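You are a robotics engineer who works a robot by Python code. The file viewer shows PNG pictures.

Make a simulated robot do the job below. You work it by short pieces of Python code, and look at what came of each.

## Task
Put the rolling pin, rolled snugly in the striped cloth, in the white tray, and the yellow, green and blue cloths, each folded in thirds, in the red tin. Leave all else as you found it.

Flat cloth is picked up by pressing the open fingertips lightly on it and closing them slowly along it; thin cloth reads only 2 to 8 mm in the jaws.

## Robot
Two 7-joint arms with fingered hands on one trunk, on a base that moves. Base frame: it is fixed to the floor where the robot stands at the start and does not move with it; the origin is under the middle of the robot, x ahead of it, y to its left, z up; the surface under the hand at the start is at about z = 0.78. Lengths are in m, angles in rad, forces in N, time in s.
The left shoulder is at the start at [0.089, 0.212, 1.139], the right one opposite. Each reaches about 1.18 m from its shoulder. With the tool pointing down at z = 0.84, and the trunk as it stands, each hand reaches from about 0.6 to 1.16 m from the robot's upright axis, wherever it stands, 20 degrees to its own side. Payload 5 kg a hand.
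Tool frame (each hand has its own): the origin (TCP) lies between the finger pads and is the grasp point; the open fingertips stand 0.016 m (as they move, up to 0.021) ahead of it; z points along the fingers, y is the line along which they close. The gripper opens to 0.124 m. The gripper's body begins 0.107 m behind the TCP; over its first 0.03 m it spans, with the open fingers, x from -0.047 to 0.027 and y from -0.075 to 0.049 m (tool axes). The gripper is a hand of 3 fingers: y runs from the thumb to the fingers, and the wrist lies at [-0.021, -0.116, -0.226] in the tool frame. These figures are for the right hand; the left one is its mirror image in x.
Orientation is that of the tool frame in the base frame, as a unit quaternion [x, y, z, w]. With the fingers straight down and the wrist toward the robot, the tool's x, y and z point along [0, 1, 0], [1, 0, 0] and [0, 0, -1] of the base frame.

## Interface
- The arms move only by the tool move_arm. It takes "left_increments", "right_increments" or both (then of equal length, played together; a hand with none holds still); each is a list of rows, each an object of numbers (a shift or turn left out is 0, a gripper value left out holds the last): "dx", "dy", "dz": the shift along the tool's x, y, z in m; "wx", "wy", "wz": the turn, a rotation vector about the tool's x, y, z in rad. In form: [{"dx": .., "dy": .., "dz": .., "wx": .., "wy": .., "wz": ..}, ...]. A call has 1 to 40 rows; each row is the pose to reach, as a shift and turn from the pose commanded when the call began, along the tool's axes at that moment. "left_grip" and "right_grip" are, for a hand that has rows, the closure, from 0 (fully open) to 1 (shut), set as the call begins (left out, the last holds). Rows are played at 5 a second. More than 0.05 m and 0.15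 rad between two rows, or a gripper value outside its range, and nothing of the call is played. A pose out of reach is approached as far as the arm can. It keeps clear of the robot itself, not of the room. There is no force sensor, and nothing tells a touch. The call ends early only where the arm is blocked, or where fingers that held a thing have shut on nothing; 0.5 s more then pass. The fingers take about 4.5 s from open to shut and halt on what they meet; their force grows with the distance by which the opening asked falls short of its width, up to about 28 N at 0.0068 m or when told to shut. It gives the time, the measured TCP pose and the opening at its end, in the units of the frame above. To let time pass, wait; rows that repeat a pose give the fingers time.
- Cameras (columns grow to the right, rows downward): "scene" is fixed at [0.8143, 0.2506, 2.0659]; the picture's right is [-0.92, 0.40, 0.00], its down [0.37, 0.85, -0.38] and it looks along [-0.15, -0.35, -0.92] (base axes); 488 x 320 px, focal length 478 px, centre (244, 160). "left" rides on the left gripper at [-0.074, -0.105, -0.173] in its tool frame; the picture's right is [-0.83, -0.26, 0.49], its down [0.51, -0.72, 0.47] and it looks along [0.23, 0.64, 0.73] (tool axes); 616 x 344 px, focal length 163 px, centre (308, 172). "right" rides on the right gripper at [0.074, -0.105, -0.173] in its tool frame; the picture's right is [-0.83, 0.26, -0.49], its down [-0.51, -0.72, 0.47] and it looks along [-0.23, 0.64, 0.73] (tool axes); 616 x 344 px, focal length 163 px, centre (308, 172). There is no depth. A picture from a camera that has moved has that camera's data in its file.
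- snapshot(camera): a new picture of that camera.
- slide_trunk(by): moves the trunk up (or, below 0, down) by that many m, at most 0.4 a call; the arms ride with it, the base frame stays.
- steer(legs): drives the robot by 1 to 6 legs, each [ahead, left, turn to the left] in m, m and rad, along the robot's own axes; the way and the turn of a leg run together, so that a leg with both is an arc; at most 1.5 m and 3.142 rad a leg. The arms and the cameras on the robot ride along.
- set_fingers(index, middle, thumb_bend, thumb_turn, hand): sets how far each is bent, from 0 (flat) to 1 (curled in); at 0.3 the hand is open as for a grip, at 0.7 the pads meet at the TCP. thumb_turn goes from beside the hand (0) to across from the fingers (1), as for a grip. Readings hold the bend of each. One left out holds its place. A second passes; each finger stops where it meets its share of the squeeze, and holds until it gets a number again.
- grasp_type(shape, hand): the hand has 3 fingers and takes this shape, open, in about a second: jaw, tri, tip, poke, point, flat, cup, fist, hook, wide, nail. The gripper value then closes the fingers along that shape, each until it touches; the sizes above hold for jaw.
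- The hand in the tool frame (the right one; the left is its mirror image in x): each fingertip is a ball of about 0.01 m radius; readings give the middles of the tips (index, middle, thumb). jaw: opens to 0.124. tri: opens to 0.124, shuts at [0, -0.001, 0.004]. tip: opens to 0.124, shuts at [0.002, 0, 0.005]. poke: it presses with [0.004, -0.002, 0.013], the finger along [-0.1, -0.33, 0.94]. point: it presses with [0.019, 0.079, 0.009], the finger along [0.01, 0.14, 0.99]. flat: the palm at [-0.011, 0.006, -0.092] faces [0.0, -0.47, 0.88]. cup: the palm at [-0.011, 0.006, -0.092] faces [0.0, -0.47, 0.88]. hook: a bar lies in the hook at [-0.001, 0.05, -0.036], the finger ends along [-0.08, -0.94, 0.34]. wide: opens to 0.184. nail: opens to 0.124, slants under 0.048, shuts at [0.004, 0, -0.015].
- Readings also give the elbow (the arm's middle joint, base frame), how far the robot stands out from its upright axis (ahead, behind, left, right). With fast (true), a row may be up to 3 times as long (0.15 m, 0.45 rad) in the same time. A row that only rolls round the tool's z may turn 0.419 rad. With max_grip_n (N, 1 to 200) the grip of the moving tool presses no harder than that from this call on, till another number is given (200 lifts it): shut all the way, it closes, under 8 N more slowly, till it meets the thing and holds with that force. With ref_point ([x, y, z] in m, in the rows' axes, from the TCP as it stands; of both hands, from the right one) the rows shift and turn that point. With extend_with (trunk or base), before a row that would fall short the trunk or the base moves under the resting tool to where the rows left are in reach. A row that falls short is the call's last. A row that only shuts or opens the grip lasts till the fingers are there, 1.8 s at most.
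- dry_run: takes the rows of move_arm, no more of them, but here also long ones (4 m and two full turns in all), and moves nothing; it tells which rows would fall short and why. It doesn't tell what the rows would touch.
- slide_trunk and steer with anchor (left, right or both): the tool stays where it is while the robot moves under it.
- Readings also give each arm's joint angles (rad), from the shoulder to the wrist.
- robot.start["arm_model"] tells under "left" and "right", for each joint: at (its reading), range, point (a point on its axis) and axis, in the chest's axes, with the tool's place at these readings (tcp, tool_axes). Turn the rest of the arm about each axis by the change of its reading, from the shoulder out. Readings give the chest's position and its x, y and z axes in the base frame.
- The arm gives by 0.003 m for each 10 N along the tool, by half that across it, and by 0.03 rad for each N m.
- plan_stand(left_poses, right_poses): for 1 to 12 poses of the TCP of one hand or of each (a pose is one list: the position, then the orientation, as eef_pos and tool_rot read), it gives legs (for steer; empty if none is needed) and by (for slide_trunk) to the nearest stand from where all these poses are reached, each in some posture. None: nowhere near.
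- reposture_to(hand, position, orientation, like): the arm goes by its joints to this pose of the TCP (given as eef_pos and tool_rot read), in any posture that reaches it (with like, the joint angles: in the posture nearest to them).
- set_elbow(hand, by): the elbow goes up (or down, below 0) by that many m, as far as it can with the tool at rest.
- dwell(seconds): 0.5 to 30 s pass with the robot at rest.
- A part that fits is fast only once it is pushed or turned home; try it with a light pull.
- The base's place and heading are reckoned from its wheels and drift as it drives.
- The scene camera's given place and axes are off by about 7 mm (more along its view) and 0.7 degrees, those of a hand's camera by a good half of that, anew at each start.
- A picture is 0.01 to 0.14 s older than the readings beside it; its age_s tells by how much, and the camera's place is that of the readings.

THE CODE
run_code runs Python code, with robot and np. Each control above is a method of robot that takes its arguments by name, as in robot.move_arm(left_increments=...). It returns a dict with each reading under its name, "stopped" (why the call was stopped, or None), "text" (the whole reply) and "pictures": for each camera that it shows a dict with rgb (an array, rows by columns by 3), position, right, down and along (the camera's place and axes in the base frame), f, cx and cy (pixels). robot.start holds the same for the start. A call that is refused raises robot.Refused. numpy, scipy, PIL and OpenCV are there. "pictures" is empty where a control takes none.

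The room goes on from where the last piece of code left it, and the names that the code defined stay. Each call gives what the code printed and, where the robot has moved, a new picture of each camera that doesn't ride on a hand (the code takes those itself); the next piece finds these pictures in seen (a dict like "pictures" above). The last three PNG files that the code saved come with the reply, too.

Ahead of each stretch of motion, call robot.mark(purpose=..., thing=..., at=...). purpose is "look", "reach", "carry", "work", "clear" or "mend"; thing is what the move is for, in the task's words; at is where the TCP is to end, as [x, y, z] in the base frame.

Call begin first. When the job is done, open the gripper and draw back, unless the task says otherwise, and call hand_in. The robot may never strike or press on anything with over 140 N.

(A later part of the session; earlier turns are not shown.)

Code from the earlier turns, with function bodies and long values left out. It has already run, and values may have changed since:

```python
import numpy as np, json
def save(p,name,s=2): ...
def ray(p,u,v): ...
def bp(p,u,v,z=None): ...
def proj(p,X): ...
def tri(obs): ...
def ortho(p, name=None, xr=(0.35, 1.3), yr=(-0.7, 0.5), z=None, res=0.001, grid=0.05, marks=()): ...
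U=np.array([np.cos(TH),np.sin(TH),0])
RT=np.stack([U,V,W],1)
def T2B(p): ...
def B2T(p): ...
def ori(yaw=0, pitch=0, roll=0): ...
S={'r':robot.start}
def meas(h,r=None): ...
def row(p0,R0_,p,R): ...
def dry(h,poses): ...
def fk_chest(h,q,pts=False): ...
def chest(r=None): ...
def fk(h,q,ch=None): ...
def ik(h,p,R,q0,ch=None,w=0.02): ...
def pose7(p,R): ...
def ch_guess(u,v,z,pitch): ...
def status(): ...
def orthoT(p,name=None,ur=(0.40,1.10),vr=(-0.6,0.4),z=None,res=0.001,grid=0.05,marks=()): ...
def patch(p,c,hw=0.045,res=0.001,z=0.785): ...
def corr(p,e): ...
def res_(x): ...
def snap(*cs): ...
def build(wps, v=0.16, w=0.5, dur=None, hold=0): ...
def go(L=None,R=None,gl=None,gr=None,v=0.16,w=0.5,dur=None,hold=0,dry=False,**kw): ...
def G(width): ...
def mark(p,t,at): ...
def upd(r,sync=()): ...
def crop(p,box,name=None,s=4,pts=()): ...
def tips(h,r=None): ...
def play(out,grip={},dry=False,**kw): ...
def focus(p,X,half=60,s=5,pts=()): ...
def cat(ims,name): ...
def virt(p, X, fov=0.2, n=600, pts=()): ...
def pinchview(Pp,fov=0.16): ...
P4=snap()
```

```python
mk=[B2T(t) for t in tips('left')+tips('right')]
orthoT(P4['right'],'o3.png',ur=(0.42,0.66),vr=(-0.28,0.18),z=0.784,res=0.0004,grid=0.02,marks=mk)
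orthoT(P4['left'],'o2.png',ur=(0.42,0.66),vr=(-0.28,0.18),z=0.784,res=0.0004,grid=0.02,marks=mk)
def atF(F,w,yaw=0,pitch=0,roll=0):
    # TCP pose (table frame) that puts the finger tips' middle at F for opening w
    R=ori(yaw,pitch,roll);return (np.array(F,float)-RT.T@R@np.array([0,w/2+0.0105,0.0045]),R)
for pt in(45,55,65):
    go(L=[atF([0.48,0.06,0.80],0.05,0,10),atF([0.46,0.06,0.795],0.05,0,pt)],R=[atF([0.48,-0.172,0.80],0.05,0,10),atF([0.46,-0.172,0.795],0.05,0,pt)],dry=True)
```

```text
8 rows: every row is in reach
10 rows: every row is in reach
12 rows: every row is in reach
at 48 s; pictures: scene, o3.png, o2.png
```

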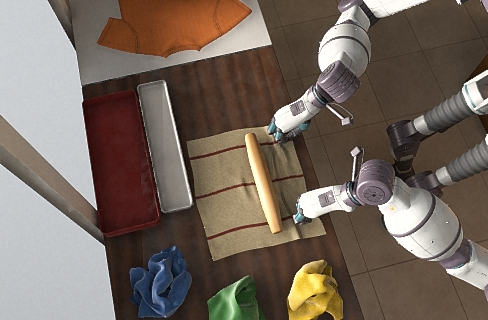

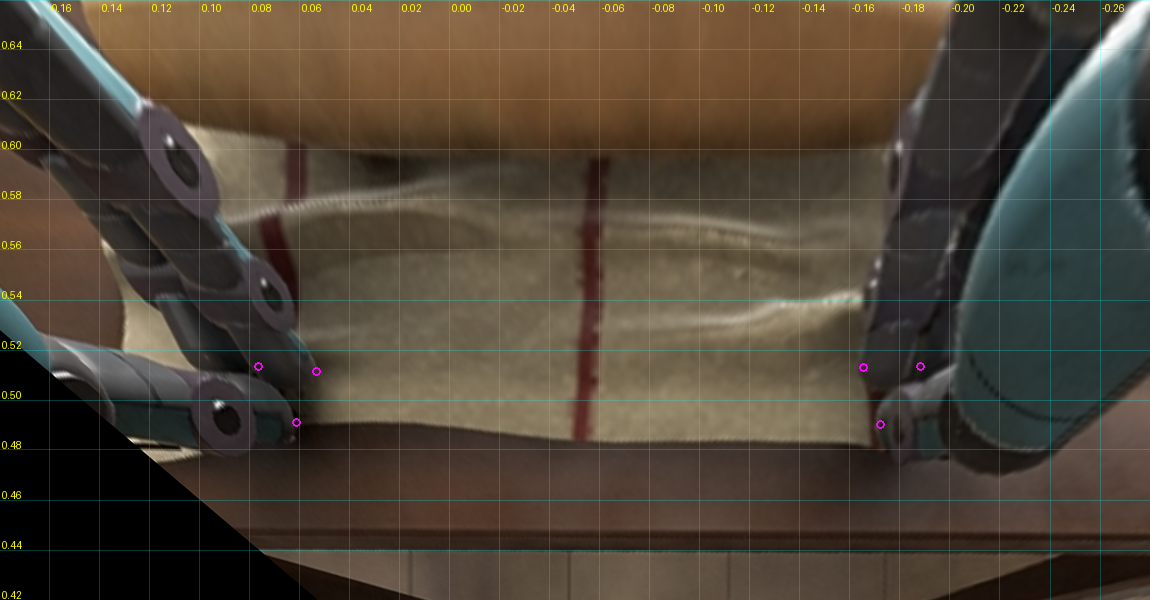

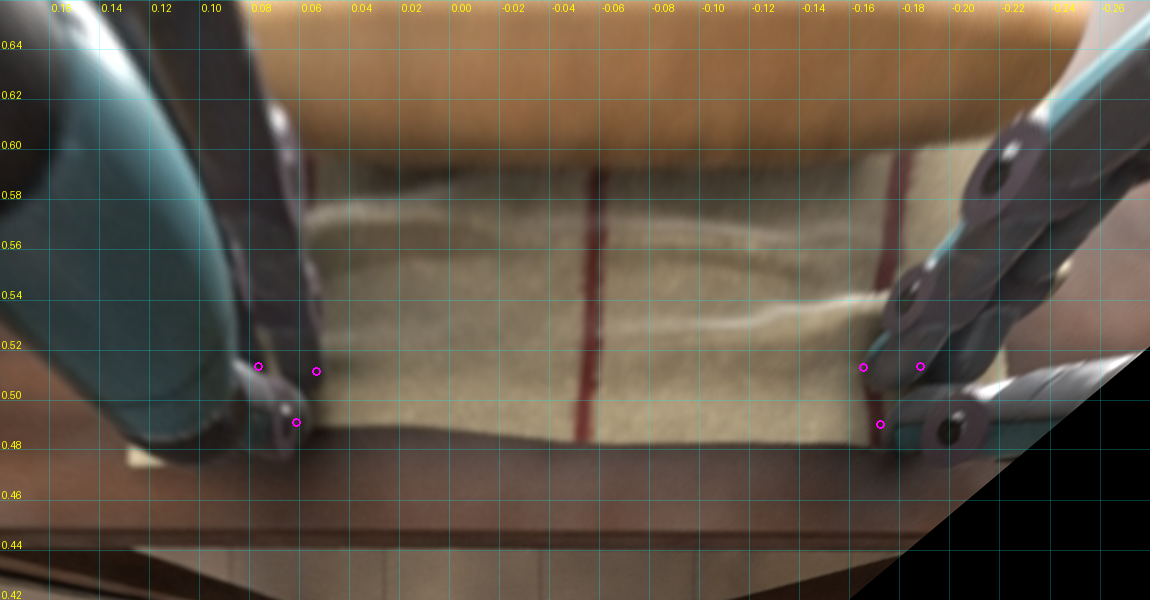

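```python
mark('mend','striped cloth',[0.435,-0.172,0.77])
w=0.06
go(L=[([0.503,0.06,0.808],ori(0,0))],R=[([0.500,-0.172,0.811],ori(0,0))],dur=[0.4])
go(L=[atF([0.533,0.06,0.805],w,0,-3)],R=[atF([0.526,-0.172,0.809],w,0,-3)],gl=G(w),gr=G(w),dur=[1.6])
go(L=[atF([0.535,0.06,0.7905],w,0,-3)],R=[atF([0.527,-0.172,0.7935],w,0,-3)],dur=[0.6]);status()
Lp=[atF([0.505,0.06,0.7905],w,0,-1),atF([0.48,0.06,0.7905],w,0,20),atF([0.462,0.06,0.7905],w,0,48)]
Rp=[atF([0.502,-0.172,0.7935],w,0,-1),atF([0.479,-0.172,0.7935],w,0,20),atF([0.462,-0.172,0.7935],w,0,48)]
go(L=Lp,R=Rp,dur=[0.9,1.0,1.2],hold=1);status()
print([np.round(B2T(t),4) for t in tips('left')],[np.round(B2T(t),4) for t in tips('right')])
P4=snap();pinchview(P4,0.16);save(P4['left'],'left.png')
```

```text
left T [0.4949 0.0611 0.7987] err(T) [0.1 1.1 1.6] rot err [-0.003  0.001  0.004] w 0.0559 q [0.649, 0.592, -0.456, 2.302, 0.278, -1.634, 0.705] elbow [0.104 0.364 0.842]
right T [ 0.4864 -0.1727  0.8017] err(T) [-0.4 -0.7  1.6] rot err [-0.004 -0.001 -0.005] w 0.058 q [0.805, 0.503, -0.716, 2.279, 0.183, -1.731, 0.855] elbow [ 0.16  -0.524  0.837]
t 51.6
left T [0.4324 0.0615 0.7635] err(T) [0.8 1.5 0.1] rot err [-0.004 -0.001  0.001] w 0.0595 q [-0.047, 0.487, -0.377, 2.283, -1.18, -0.602, 1.389] elbow [-0.183  0.325  0.849]
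right T [ 0.4321 -0.1722  0.7685] err(T) [ 0.6 -0.2  2.1] rot err [-0.003 -0.002  0.001] w 0.0602 q [0.379, 0.663, -0.969, 2.253, -1.18, -1.107, 1.461] elbow [-0.023 -0.583  0.841]
t 55.2
[array([0.4629, 0.0531, 0.7902]), array([0.4635, 0.0773, 0.7901]), array([0.4085, 0.0619, 0.7304])] [array([ 0.4621, -0.1637,  0.7954]), array([ 0.4624, -0.1879,  0.7953]), array([ 0.4071, -0.1719,  0.7364])]
at 55 s; pictures: scene, c1.png, c2.png, left.png
```

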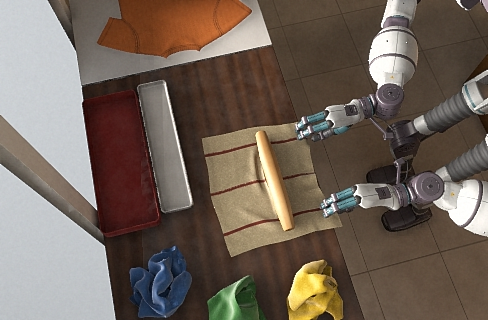

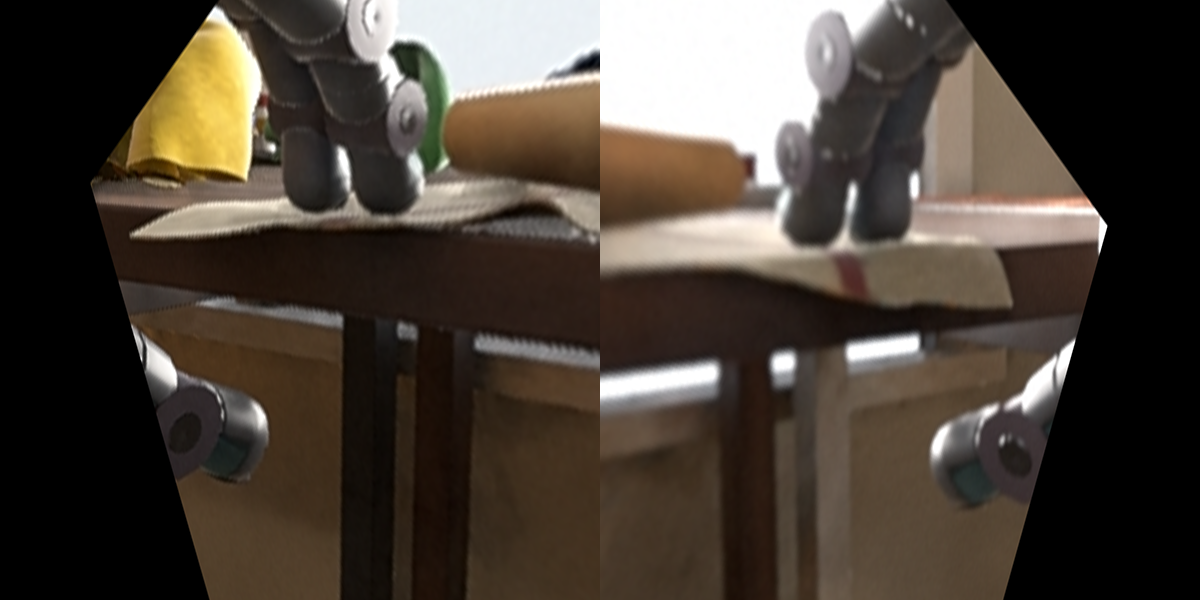

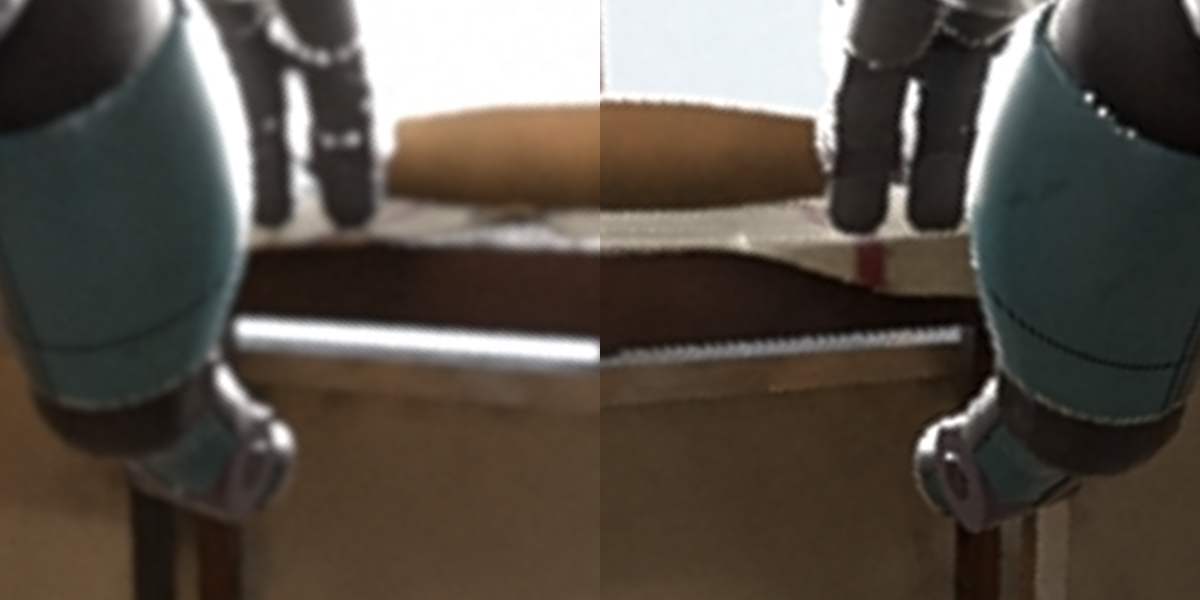

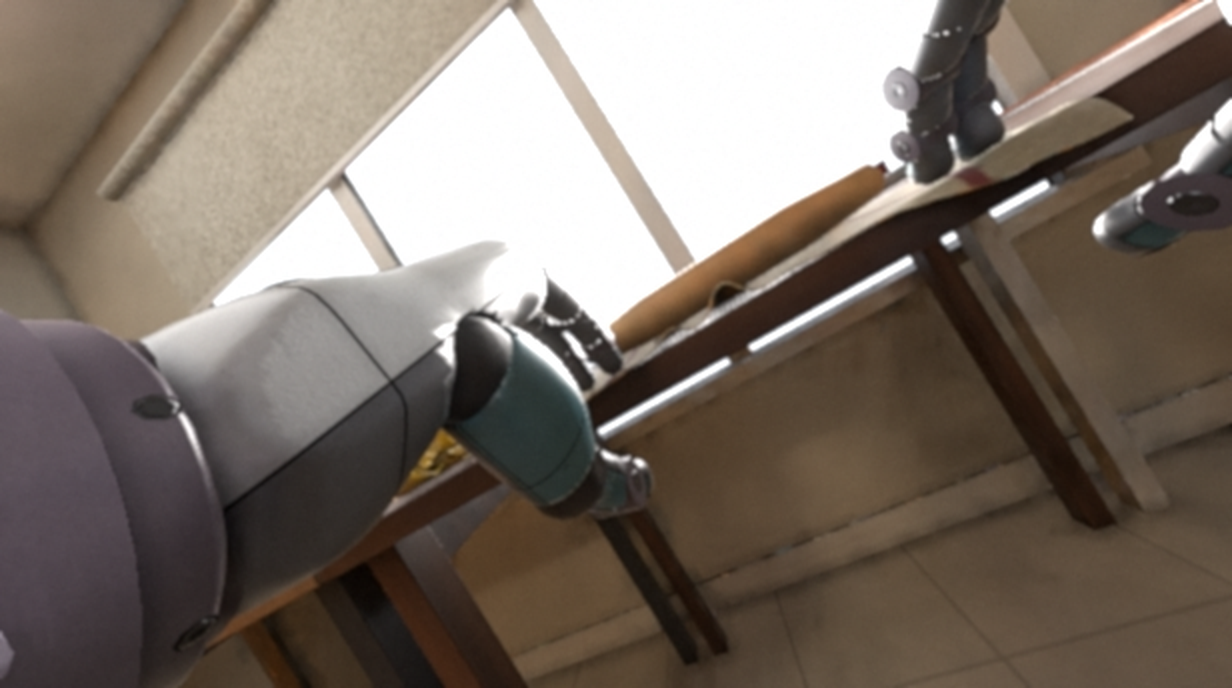

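```python
mk=[B2T(t) for t in tips('left')+tips('right')]
orthoT(P4['scene'],'o1.png',ur=(0.38,0.82),vr=(-0.3,0.2),z=0.784,res=0.0005,grid=0.025,marks=mk)
A=virt(P4['left'],T2B([0.445,-0.17,0.78]),0.16,700);B=virt(P4['right'],T2B([0.445,-0.17,0.78]),0.16,700);cat([A,B],'c1.png')
C=virt(P4['left'],T2B([0.445,0.06,0.78]),0.16,700);D=virt(P4['right'],T2B([0.445,0.06,0.78]),0.16,700);cat([C,D],'c2.png')
```

```text
at 55 s; pictures: o1.png, c1.png, c2.png
```

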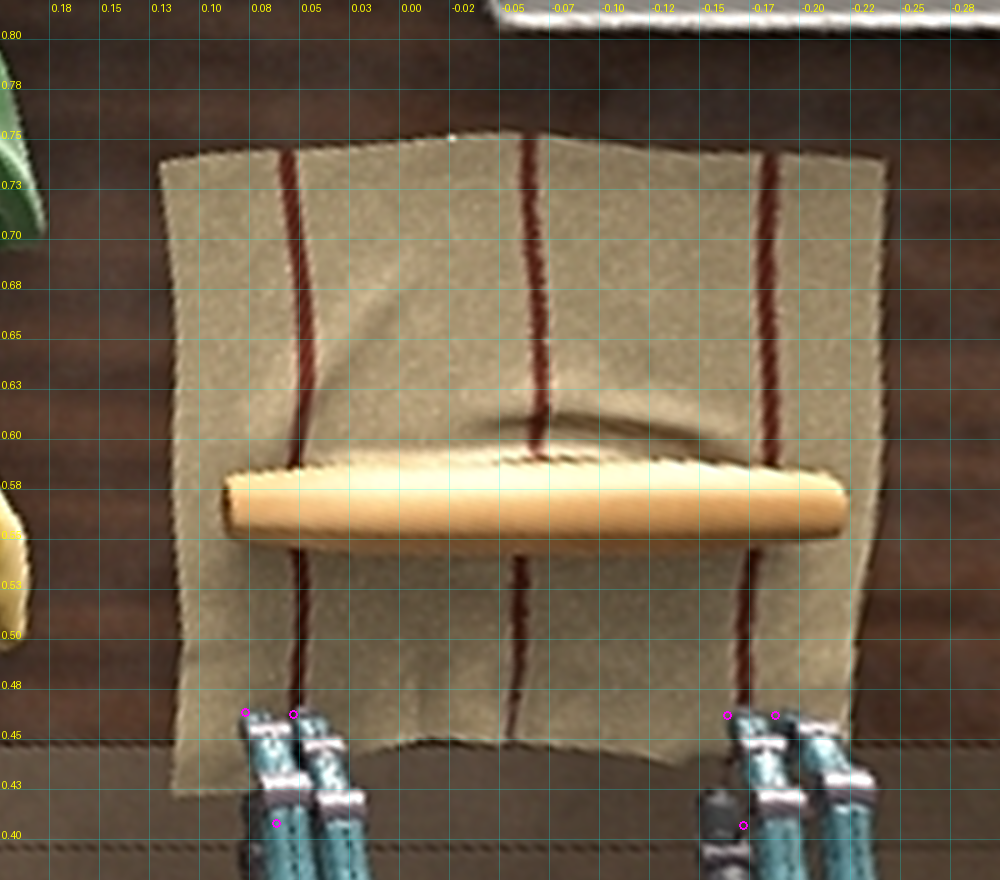

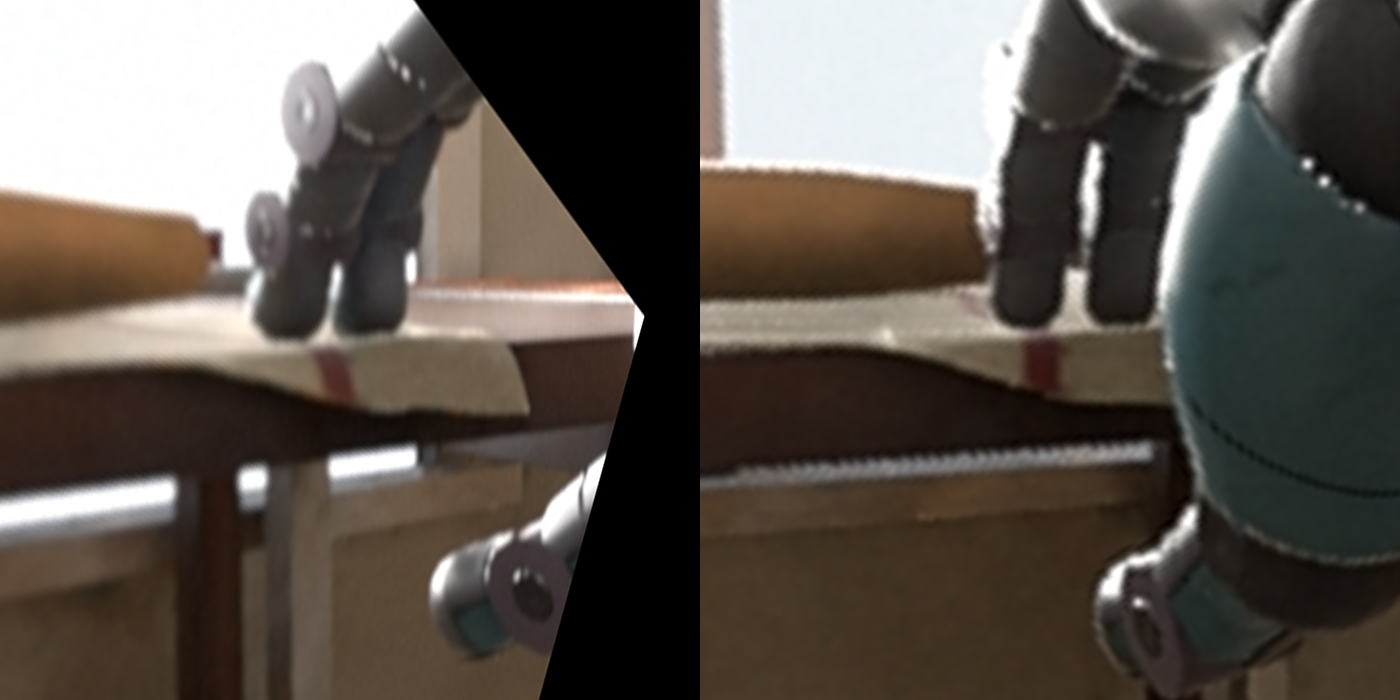

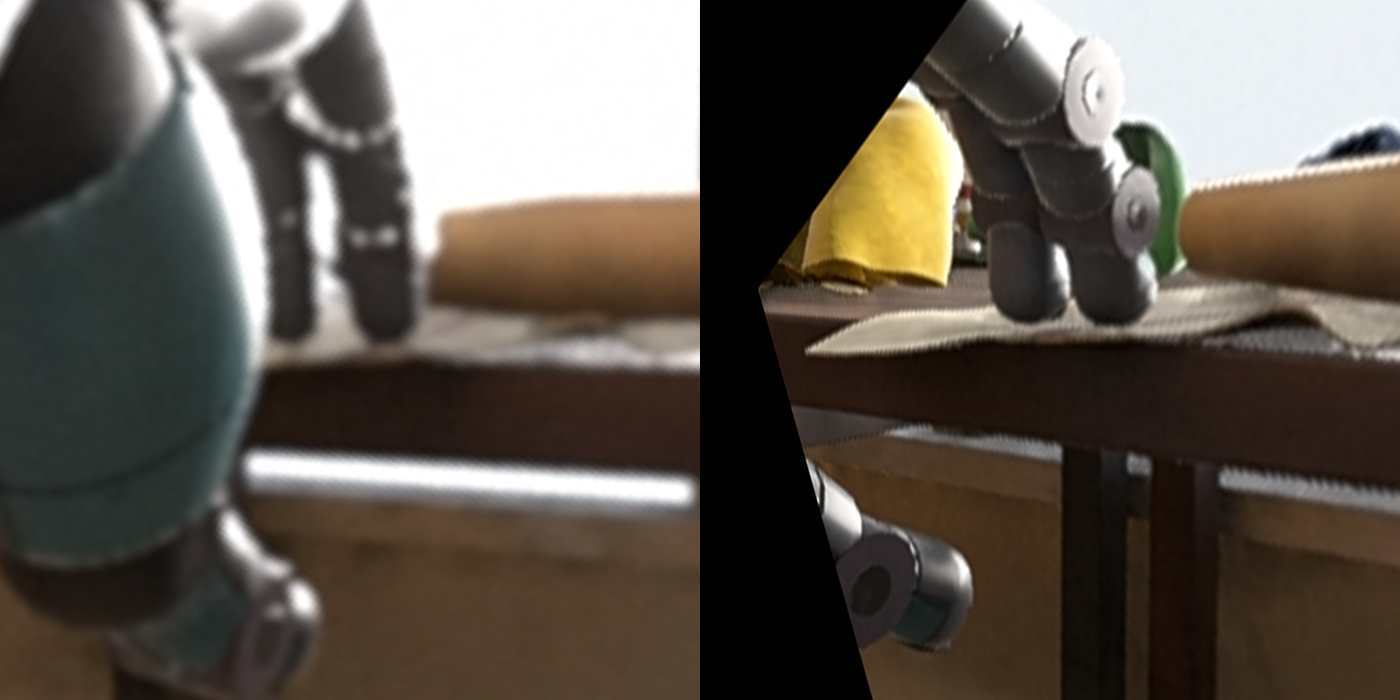

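```python
X,e=tri([(A.cam,341,401),(B.cam,345,393)]);print(B2T(X),e)
w=0.030
go(L=[atF([0.462,0.06,0.7875],0.06,0,48)],R=[None],dur=[0.2])
go(L=[atF([0.456,0.06,0.788],w,0,62)],R=[atF([0.459,-0.172,0.7935],w,0,62)],gl=G(w),gr=G(w),dur=[1.2],hold=1);status()
print([np.round(B2T(t),4) for t in tips('left')],[np.round(B2T(t),4) for t in tips('right')])
P4=snap();pinchview(P4,0.12)
```

```text
[ 0.44867821 -0.17004204  0.76869758] [0.0007764619535477732, 0.0007764619535477668]
left T [0.4407 0.061  0.769 ] err(T) [0.6 1.  1.4] rot err [-0.     0.006  0.002] w 0.0313 q [-0.042, 0.459, -0.391, 2.155, -1.796, -0.616, 1.936] elbow [-0.184  0.312  0.842]
right T [ 0.4417 -0.1726  0.7737] err(T) [-1.4 -0.6  0.6] rot err [ 0.002  0.002 -0.003] w 0.0326 q [0.389, 0.656, -1.005, 2.129, -1.52, -1.107, 1.712] elbow [-0.02  -0.581  0.838]
t 57.9
[array([0.4572, 0.0513, 0.7905]), array([0.4588, 0.0766, 0.7903]), array([0.4312, 0.0615, 0.7447])] [array([ 0.459 , -0.1638,  0.7945]), array([ 0.4585, -0.1873,  0.7943]), array([ 0.4326, -0.1728,  0.752 ])]
at 58 s; pictures: scene, c1.png, c2.png
```

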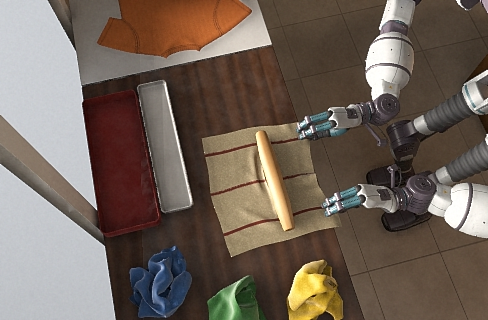

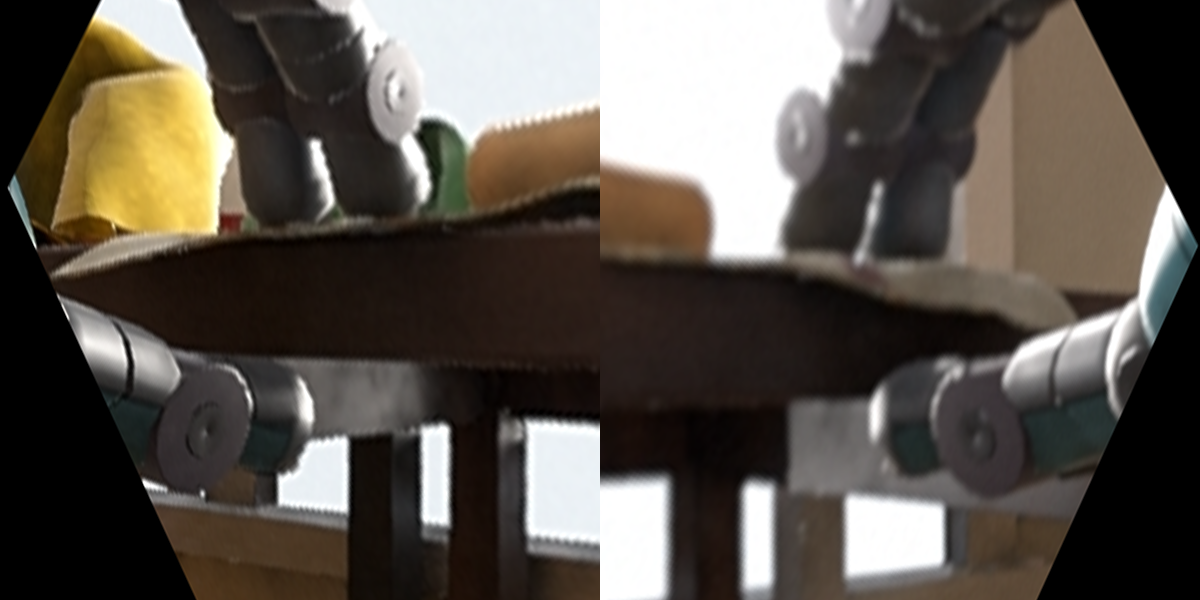

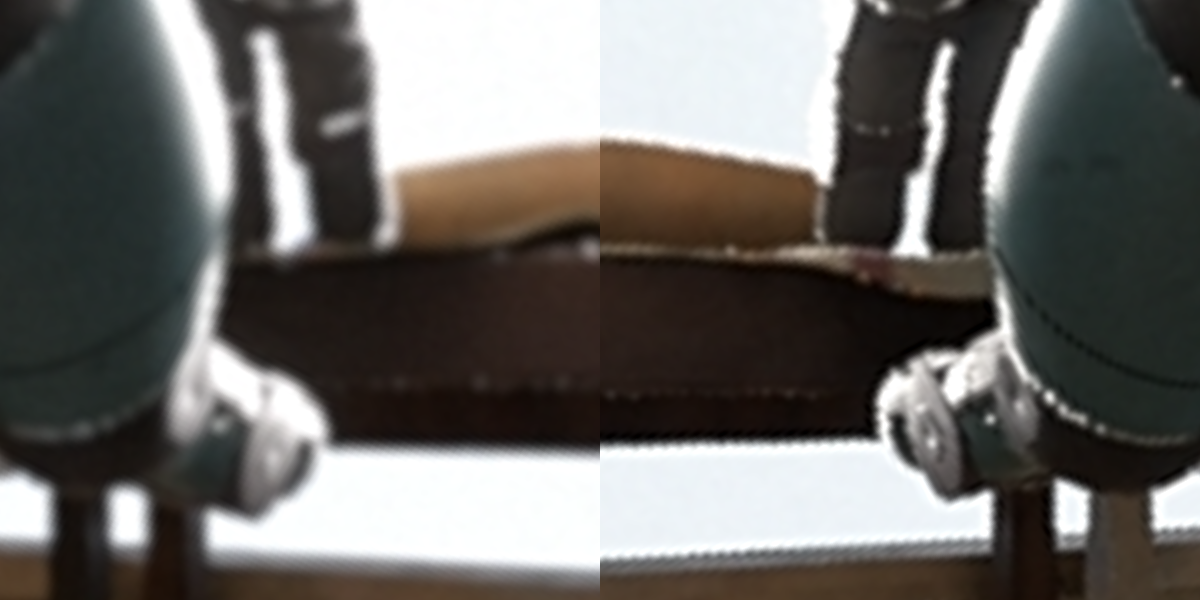

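```python
w=0.014
go(L=[atF([0.456,0.06,0.789],w,0,54)],R=[atF([0.459,-0.172,0.7935],w,0,54)],gl=G(w),gr=G(w),dur=[0.7],hold=1);status()
print([np.round(B2T(t),4) for t in tips('left')],[np.round(B2T(t),4) for t in tips('right')])
P4=snap();pinchview(P4,0.10)
```

```text
left T [0.4422 0.0612 0.7779] err(T) [0.2 1.2 0.4] rot err [-0.004  0.002  0.002] w 0.0179 q [-0.077, 0.379, -0.302, 2.251, -1.405, -0.473, 1.534] elbow [-0.205  0.279  0.837]
right T [ 0.4438 -0.1719  0.7846] err(T) [-1.3  0.1  2.6] rot err [-0.004  0.004 -0.002] w 0.0138 q [0.387, 0.658, -0.969, 2.224, -1.3, -1.084, 1.539] elbow [-0.02  -0.582  0.839]
t 59.5
[array([0.4576, 0.0522, 0.7901]), array([0.457 , 0.0779, 0.7892]), array([0.435 , 0.0608, 0.7629])] [array([ 0.4557, -0.1643,  0.7944]), array([ 0.4568, -0.1873,  0.7954]), array([ 0.442 , -0.1706,  0.7817])]
at 60 s; pictures: scene, c1.png, c2.png
```

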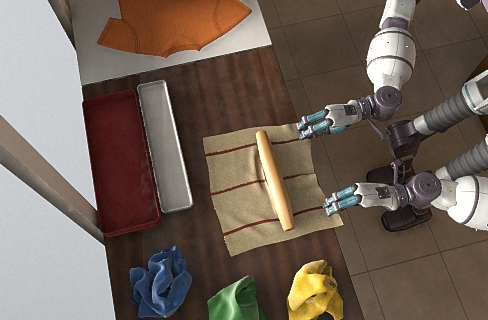

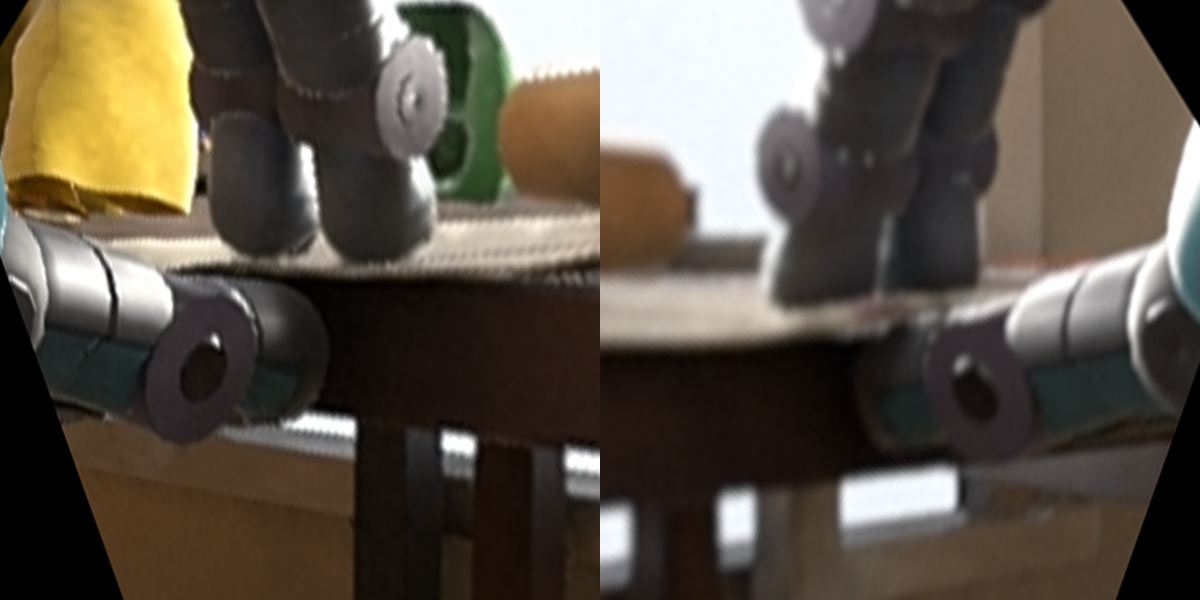

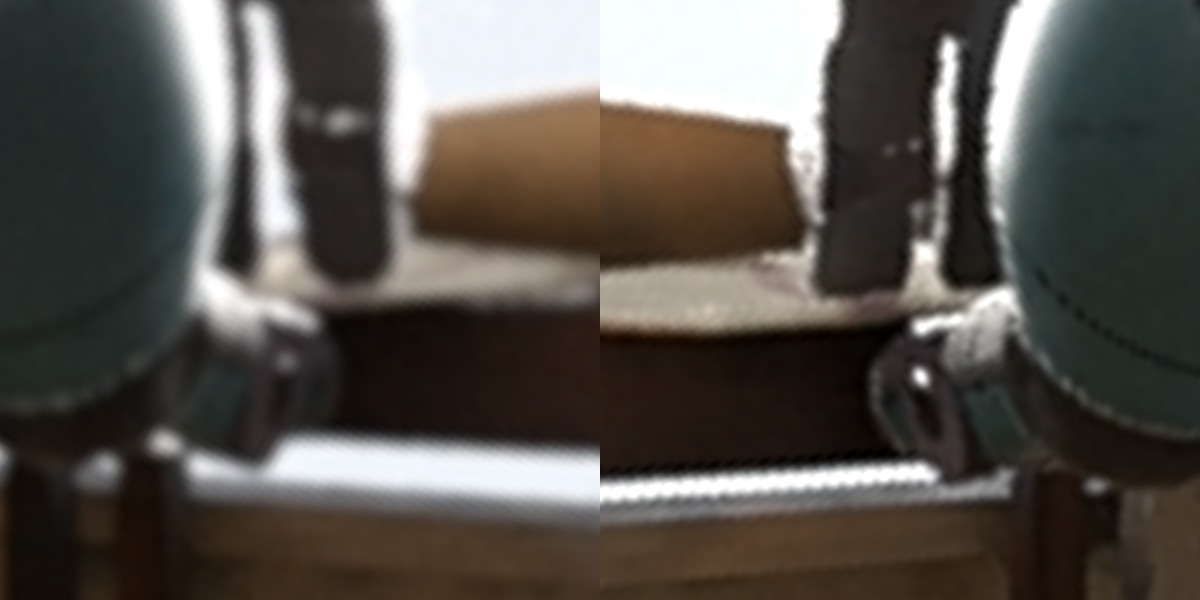

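```python
mark('work','striped cloth',[0.445,-0.172,0.80])
go(L=[atF([0.453,0.06,0.790],0.0,0,35)],R=[atF([0.456,-0.172,0.7945],0.0,0,35)],gl=1,gr=1,dur=[0.9],hold=3,max_grip_n=25);status()
print(S['r']['left_fingertips'],S['r']['right_fingertips'])
P4=snap();pinchview(P4,0.10)
```

```text
left T [0.4425 0.0612 0.7882] err(T) [0.7 1.2 0.5] rot err [-0.001  0.001  0.003] w 0.007 q [0.089, 0.579, -0.415, 2.416, -0.618, -0.878, 0.976] elbow [-0.121  0.362  0.846]
right T [ 0.4448 -0.1725  0.7928] err(T) [-0.  -0.5  0.6] rot err [-0.001 -0.    -0.002] w 0.0049 q [0.464, 0.644, -0.909, 2.375, -0.752, -1.222, 1.173] elbow [ 0.013 -0.578  0.836]
t 62.3
[[-0.01, 0.0129, 0.0042], [0.0157, 0.0085, 0.0029], [-0.0004, -0.0033, 0.0006]] [[0.0082, 0.0126, 0.0038], [-0.0161, 0.0107, 0.0035], [-0.0005, -0.0073, 0.0015]]
at 62 s; pictures: scene, c1.png, c2.png
```

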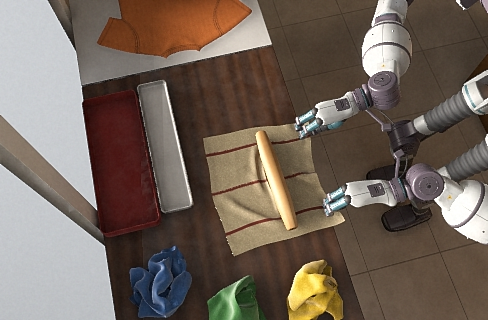

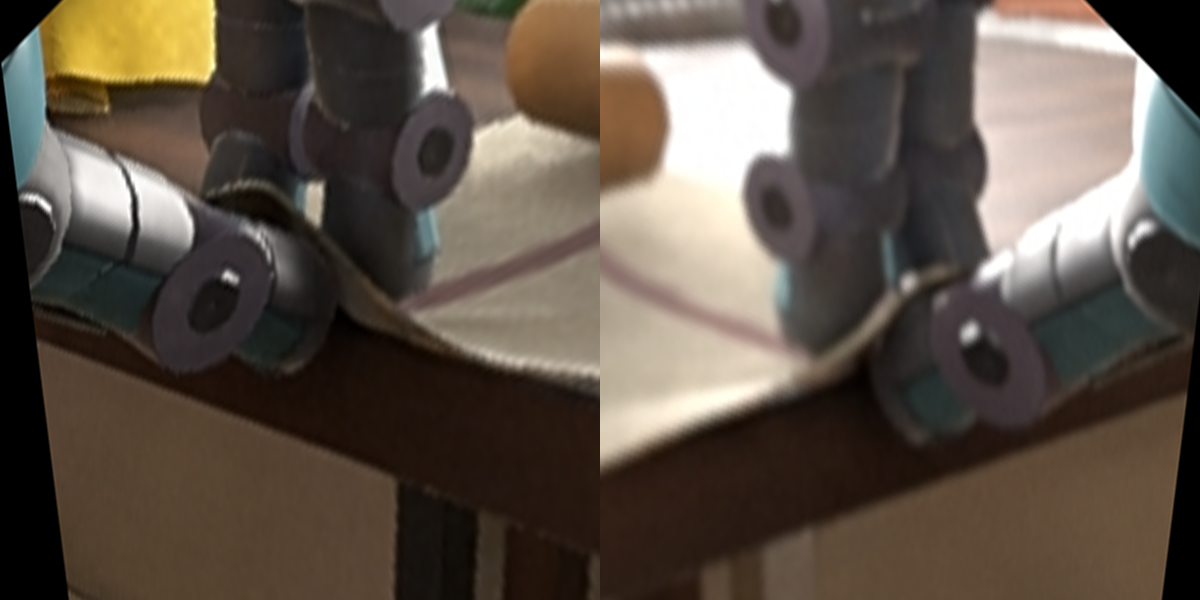

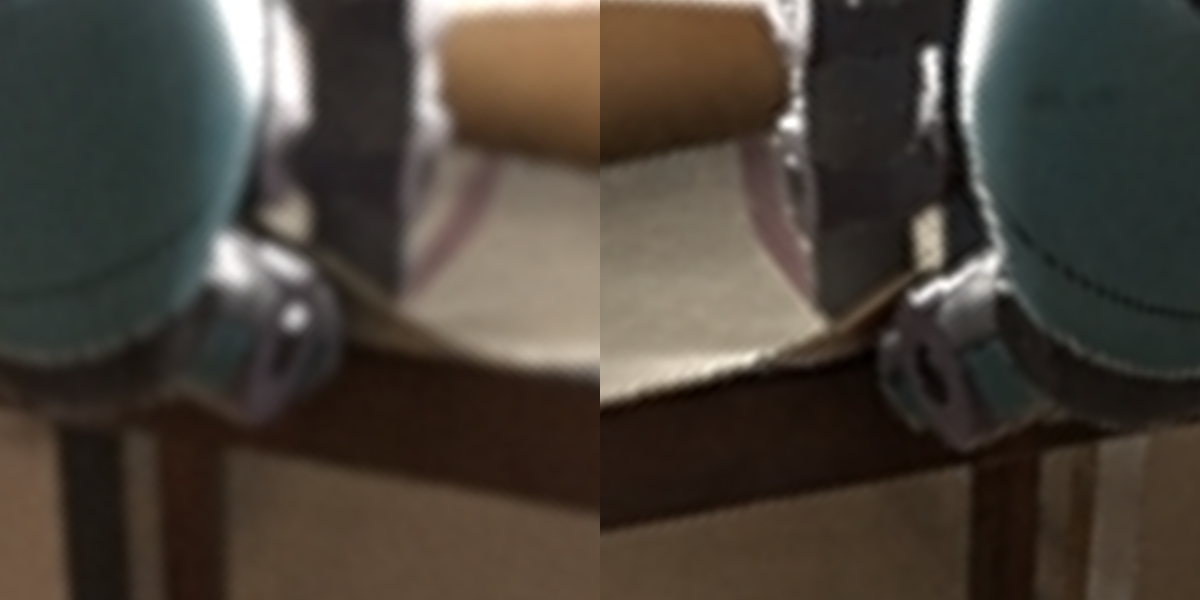

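```python
mark('work','striped cloth',[0.606,-0.178,0.838])
pp=[(0.447,0.812,30,0.0),(0.472,0.848,18,0.003),(0.54,0.884,0,0.006),(0.594,0.864,-18,0.006),(0.606,0.838,-27,0.006)]
Lp=[([u,0.06+s_,z-0.002],ori(0,p_)) for u,z,p_,s_ in pp];Rp=[([u,-0.172-s_,z],ori(0,p_)) for u,z,p_,s_ in pp]
t=go(L=Lp,R=Rp,v=0.07,w=0.4,dry=True)
if 'every row' in t:
    go(L=Lp,R=Rp,v=0.07,w=0.4,hold=1);status()
    P4=snap();pinchview(P4,0.2)
    orthoT(P4['scene'],'o1.png',ur=(0.42,0.82),vr=(-0.3,0.2),z=0.80,res=0.0005,grid=0.05)
```

```text
17 rows: every row is in reach
left T [0.6069 0.0671 0.8352] err(T) [ 0.9  1.1 -0.8] rot err [ 0.001 -0.001  0.001] w 0.0066 q [1.101, 0.503, -0.538, 1.817, 0.684, -1.916, 0.635] elbow [0.277 0.323 0.906]
right T [ 0.6061 -0.1779  0.8378] err(T) [ 0.1  0.1 -0.2] rot err [ 0.001 -0.001  0.001] w 0.0007 q [1.169, 0.372, -0.66, 1.784, 0.634, -1.943, 0.742] elbow [ 0.308 -0.469  0.904]
t 66.6
at 67 s; pictures: scene, c1.png, c2.png, o1.png
```

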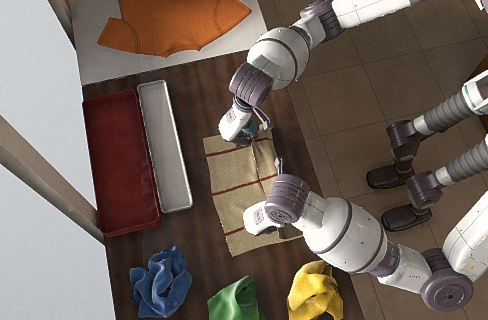

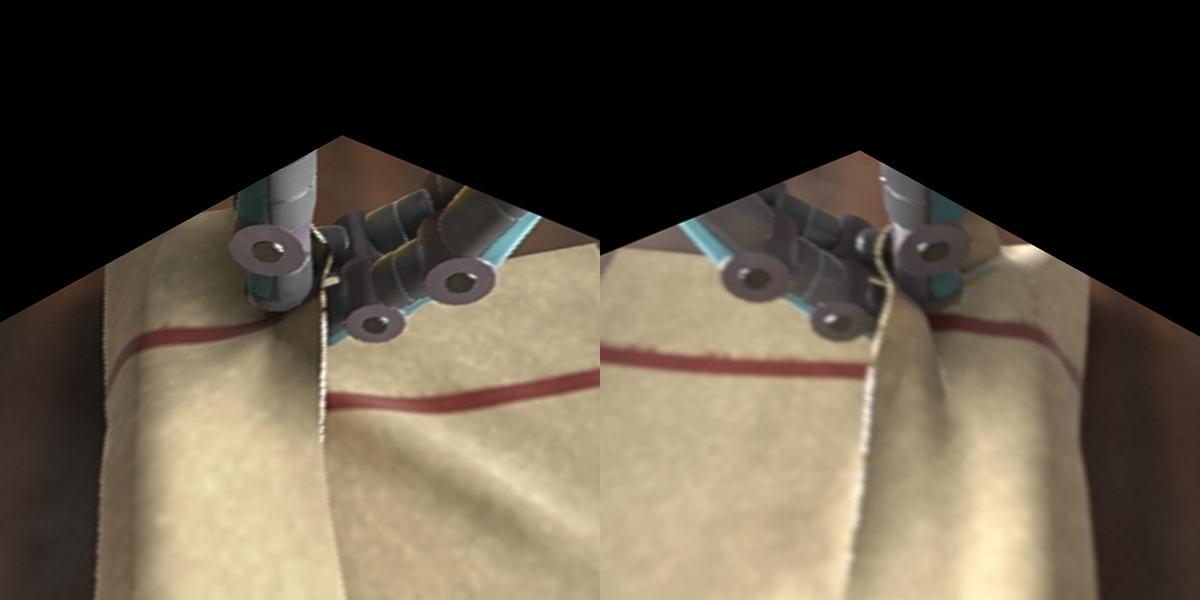

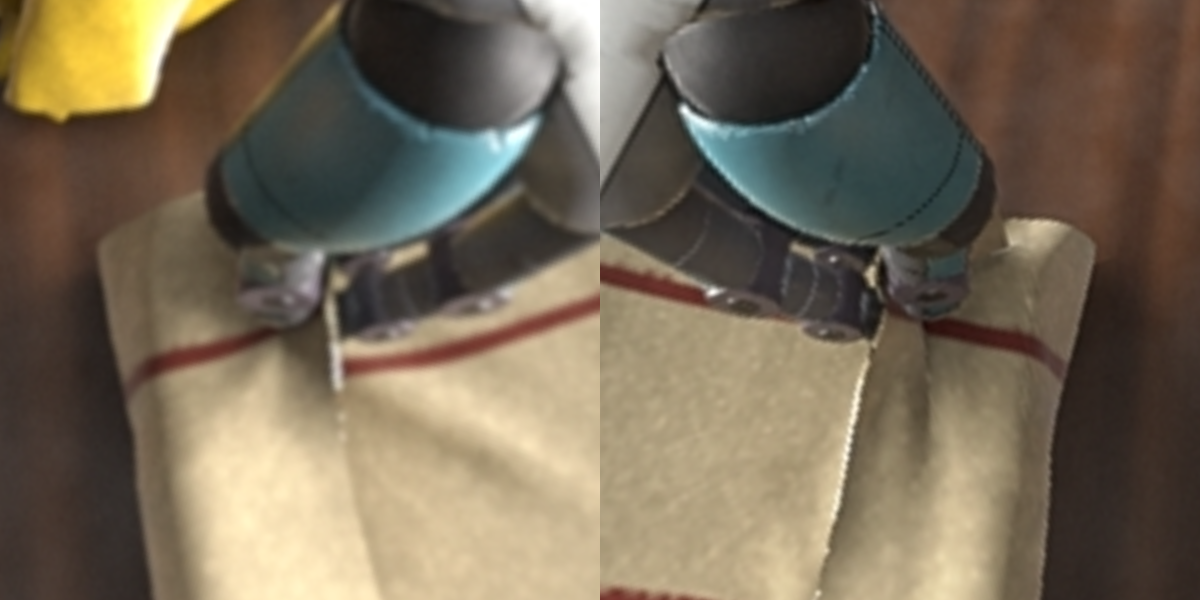

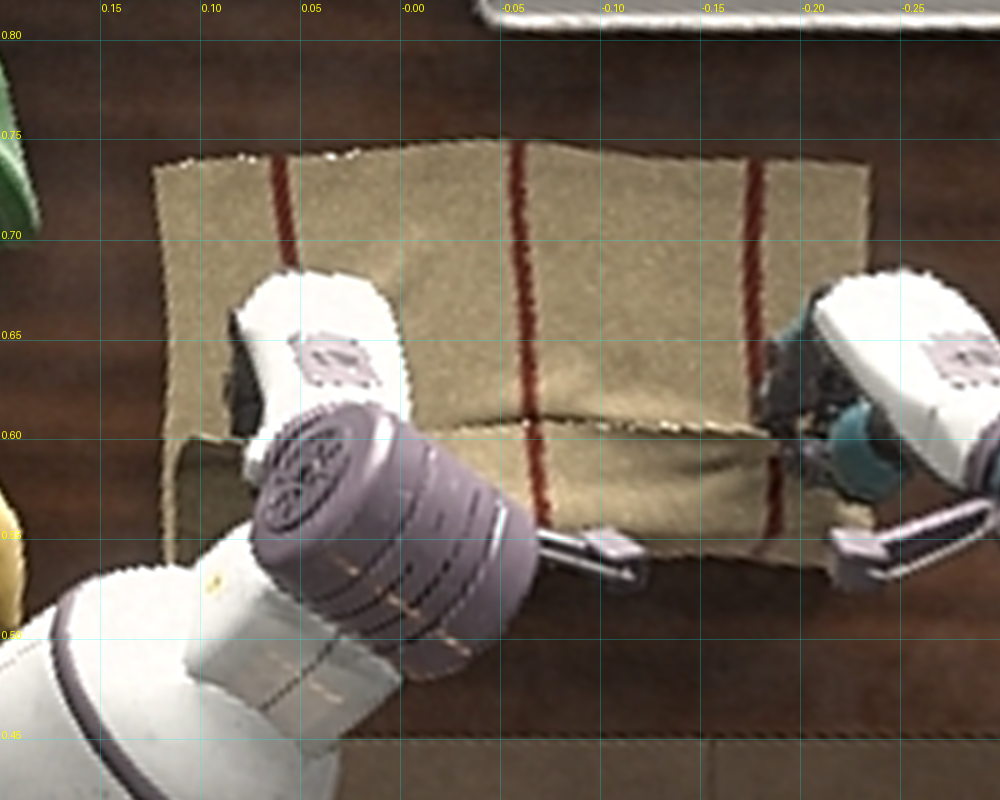

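```python
go(L=[([0.620,0.066,0.825],ori(0,-27))],R=[([0.620,-0.178,0.827],ori(0,-27))],v=0.04)
mark('clear','striped cloth',[0.63,-0.178,0.87])
go(L=[([0.631,0.066,0.824],ori(0,-22))],R=[([0.631,-0.178,0.826],ori(0,-22))],gl=G(0.03),gr=G(0.03),dur=[1.2])
go(L=[([0.636,0.066,0.868],ori(0,-12))],R=[([0.636,-0.178,0.87],ori(0,-12))],v=0.08,hold=1);status()
P4=snap()
cat([virt(P4['right'],T2B([0.58,0.05,0.81]),0.22),virt(P4['left'],T2B([0.58,-0.16,0.81]),0.22)],'c1.png')
orthoT(P4['left'],'o2.png',ur=(0.48,0.78),vr=(-0.3,0.2),z=0.807,res=0.0005,grid=0.05)
orthoT(P4['scene'],'o1.png',ur=(0.42,0.82),vr=(-0.3,0.2),z=0.807,res=0.0005,grid=0.05)
```

```text
left T [0.6367 0.067  0.8673] err(T) [ 0.7  1.  -0.7] rot err [-0.     0.003  0.   ] w 0.0299 q [1.114, 0.579, -0.583, 1.934, 0.597, -1.744, 0.693] elbow [0.272 0.354 0.922]
right T [ 0.6356 -0.1781  0.8699] err(T) [-0.4 -0.1 -0.1] rot err [0.002 0.003 0.002] w 0.0309 q [1.215, 0.461, -0.745, 1.899, 0.557, -1.778, 0.819] elbow [ 0.311 -0.507  0.927]
t 70.3
at 70 s; pictures: scene, c1.png, o2.png, o1.png
```

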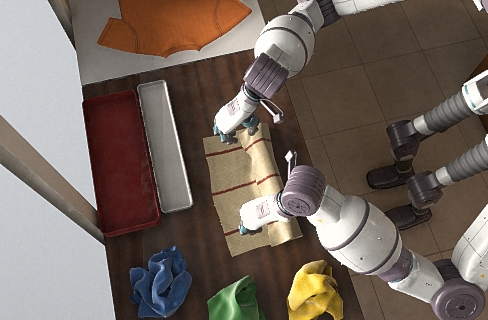

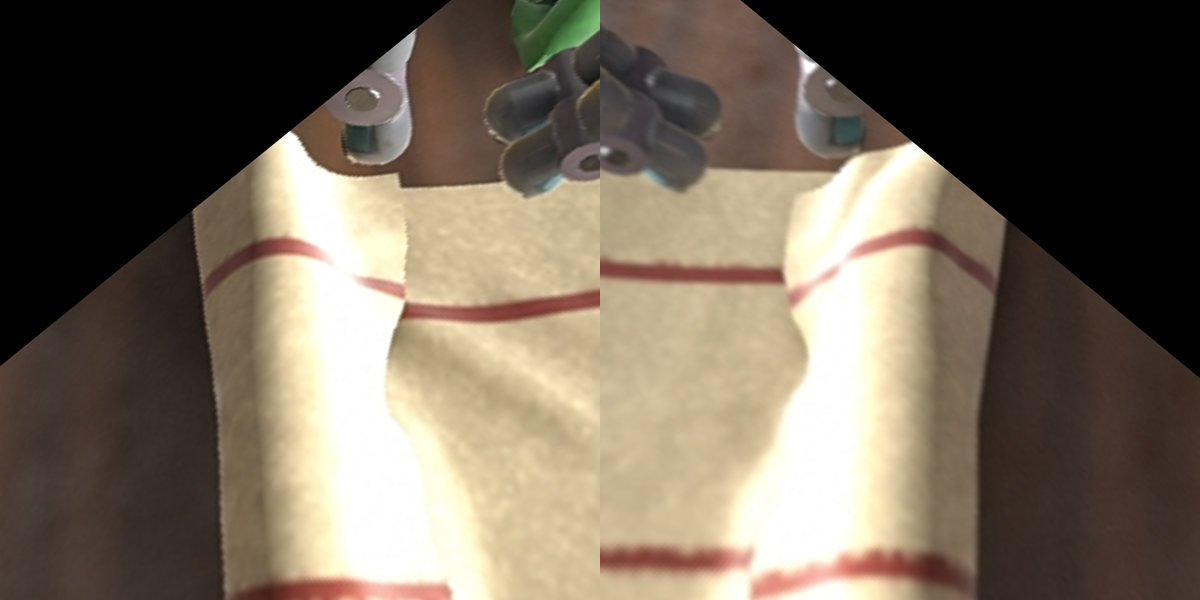

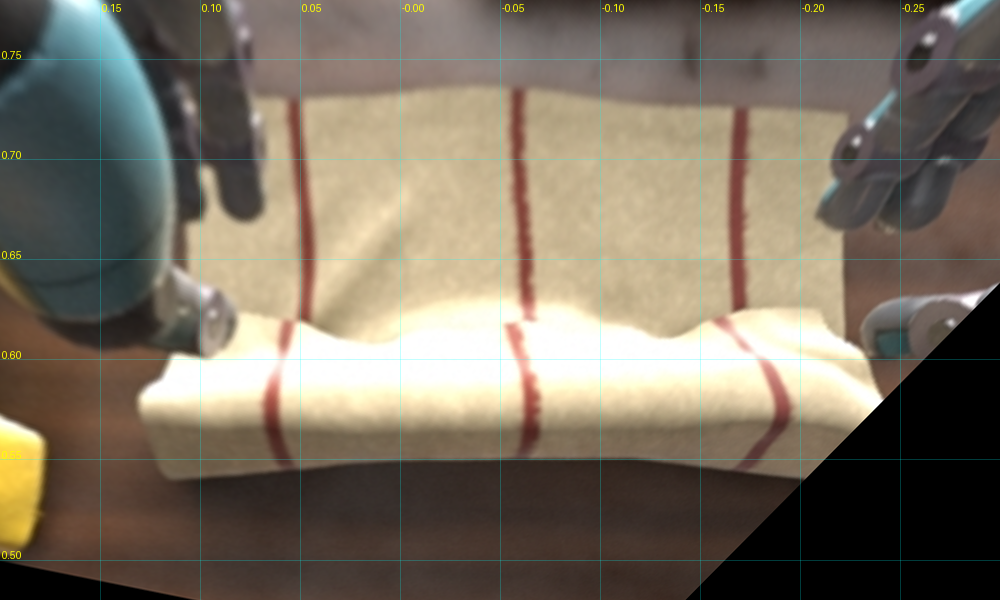

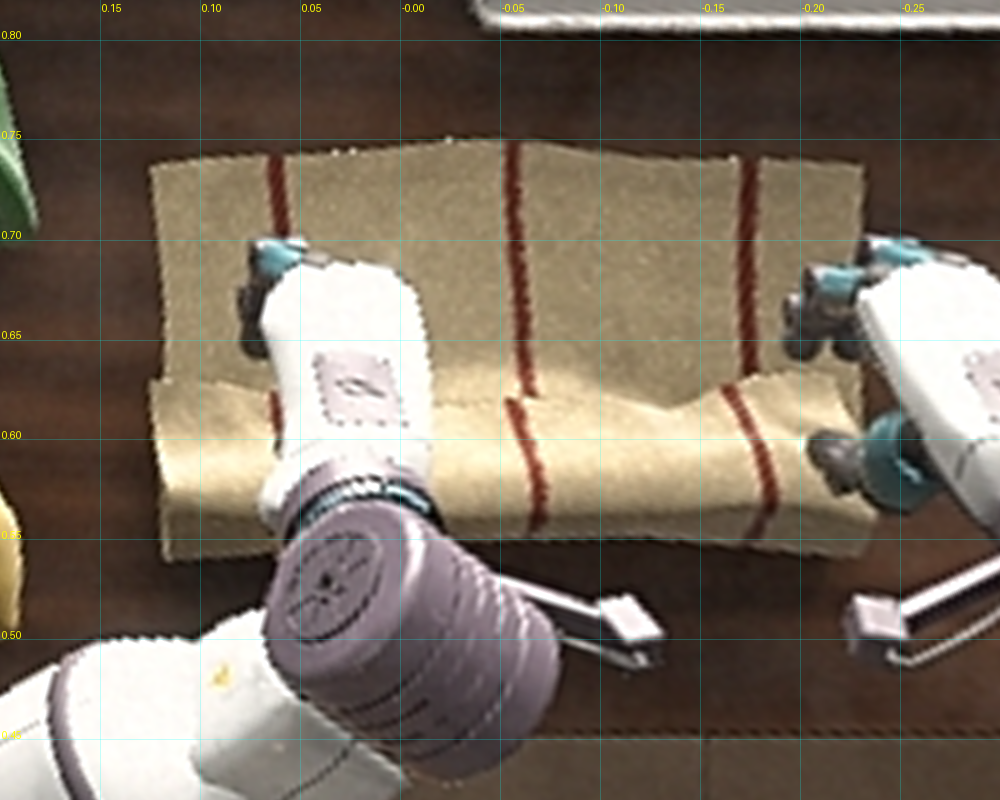

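```python
mark('reach','rolling pin in striped cloth',[0.508,-0.053,0.76])
Lp=[([0.66,0.14,0.925],ori(-28,-5)),([0.68,0.20,0.94],ori(-55,0))]
Rp=[([0.58,-0.13,0.895],ori(0,8)),([0.508,-0.053,0.895],ori(0,28))]
t=go(L=Lp,R=Rp,dry=True)
if 'every row' in t:
    go(L=Lp,R=Rp,gr=0,v=0.12)
    r=upd(robot.grasp_type(shape='flat',hand='right'));status()
    print(r['right_fingertips'],r['right_bend'],[np.round(B2T(t),4) for t in tips('right')])
    P4=snap();save(P4['left'],'left.png');save(P4['right'],'right.png')
    cat([virt(P4['left'],tips('right')[0]-0.08*U,0.35,900)],'c1.png')
```

```text
10 rows: every row is in reach
left T [0.6812 0.2014 0.9397] err(T) [ 1.2  1.4 -0.3] rot err [0.    0.    0.001] w 0.0299 q [1.168, 0.801, -0.396, 1.689, 1.319, -1.454, -0.496] elbow [0.248 0.443 0.992]
right T [ 0.508  -0.053   0.8957] err(T) [-0.   0.   0.7] rot err [0.002 0.002 0.002] w 0.0 q [1.042, 0.414, -1.168, 2.328, -0.375, -1.714, 1.114] elbow [ 0.249 -0.477  0.861]
t 73.7
[[0.0159, 0.1161, -0.0257], [-0.015, 0.1251, -0.0177], [0.0595, 0.0644, -0.0563]] [0.01, 0.04, 0.33, 0.06] [array([ 0.5986, -0.0373,  0.9728]), array([ 0.6102, -0.0682,  0.9698]), array([0.5386, 0.0063, 0.9758])]
at 74 s; pictures: scene, left.png, right.png, c1.png
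```

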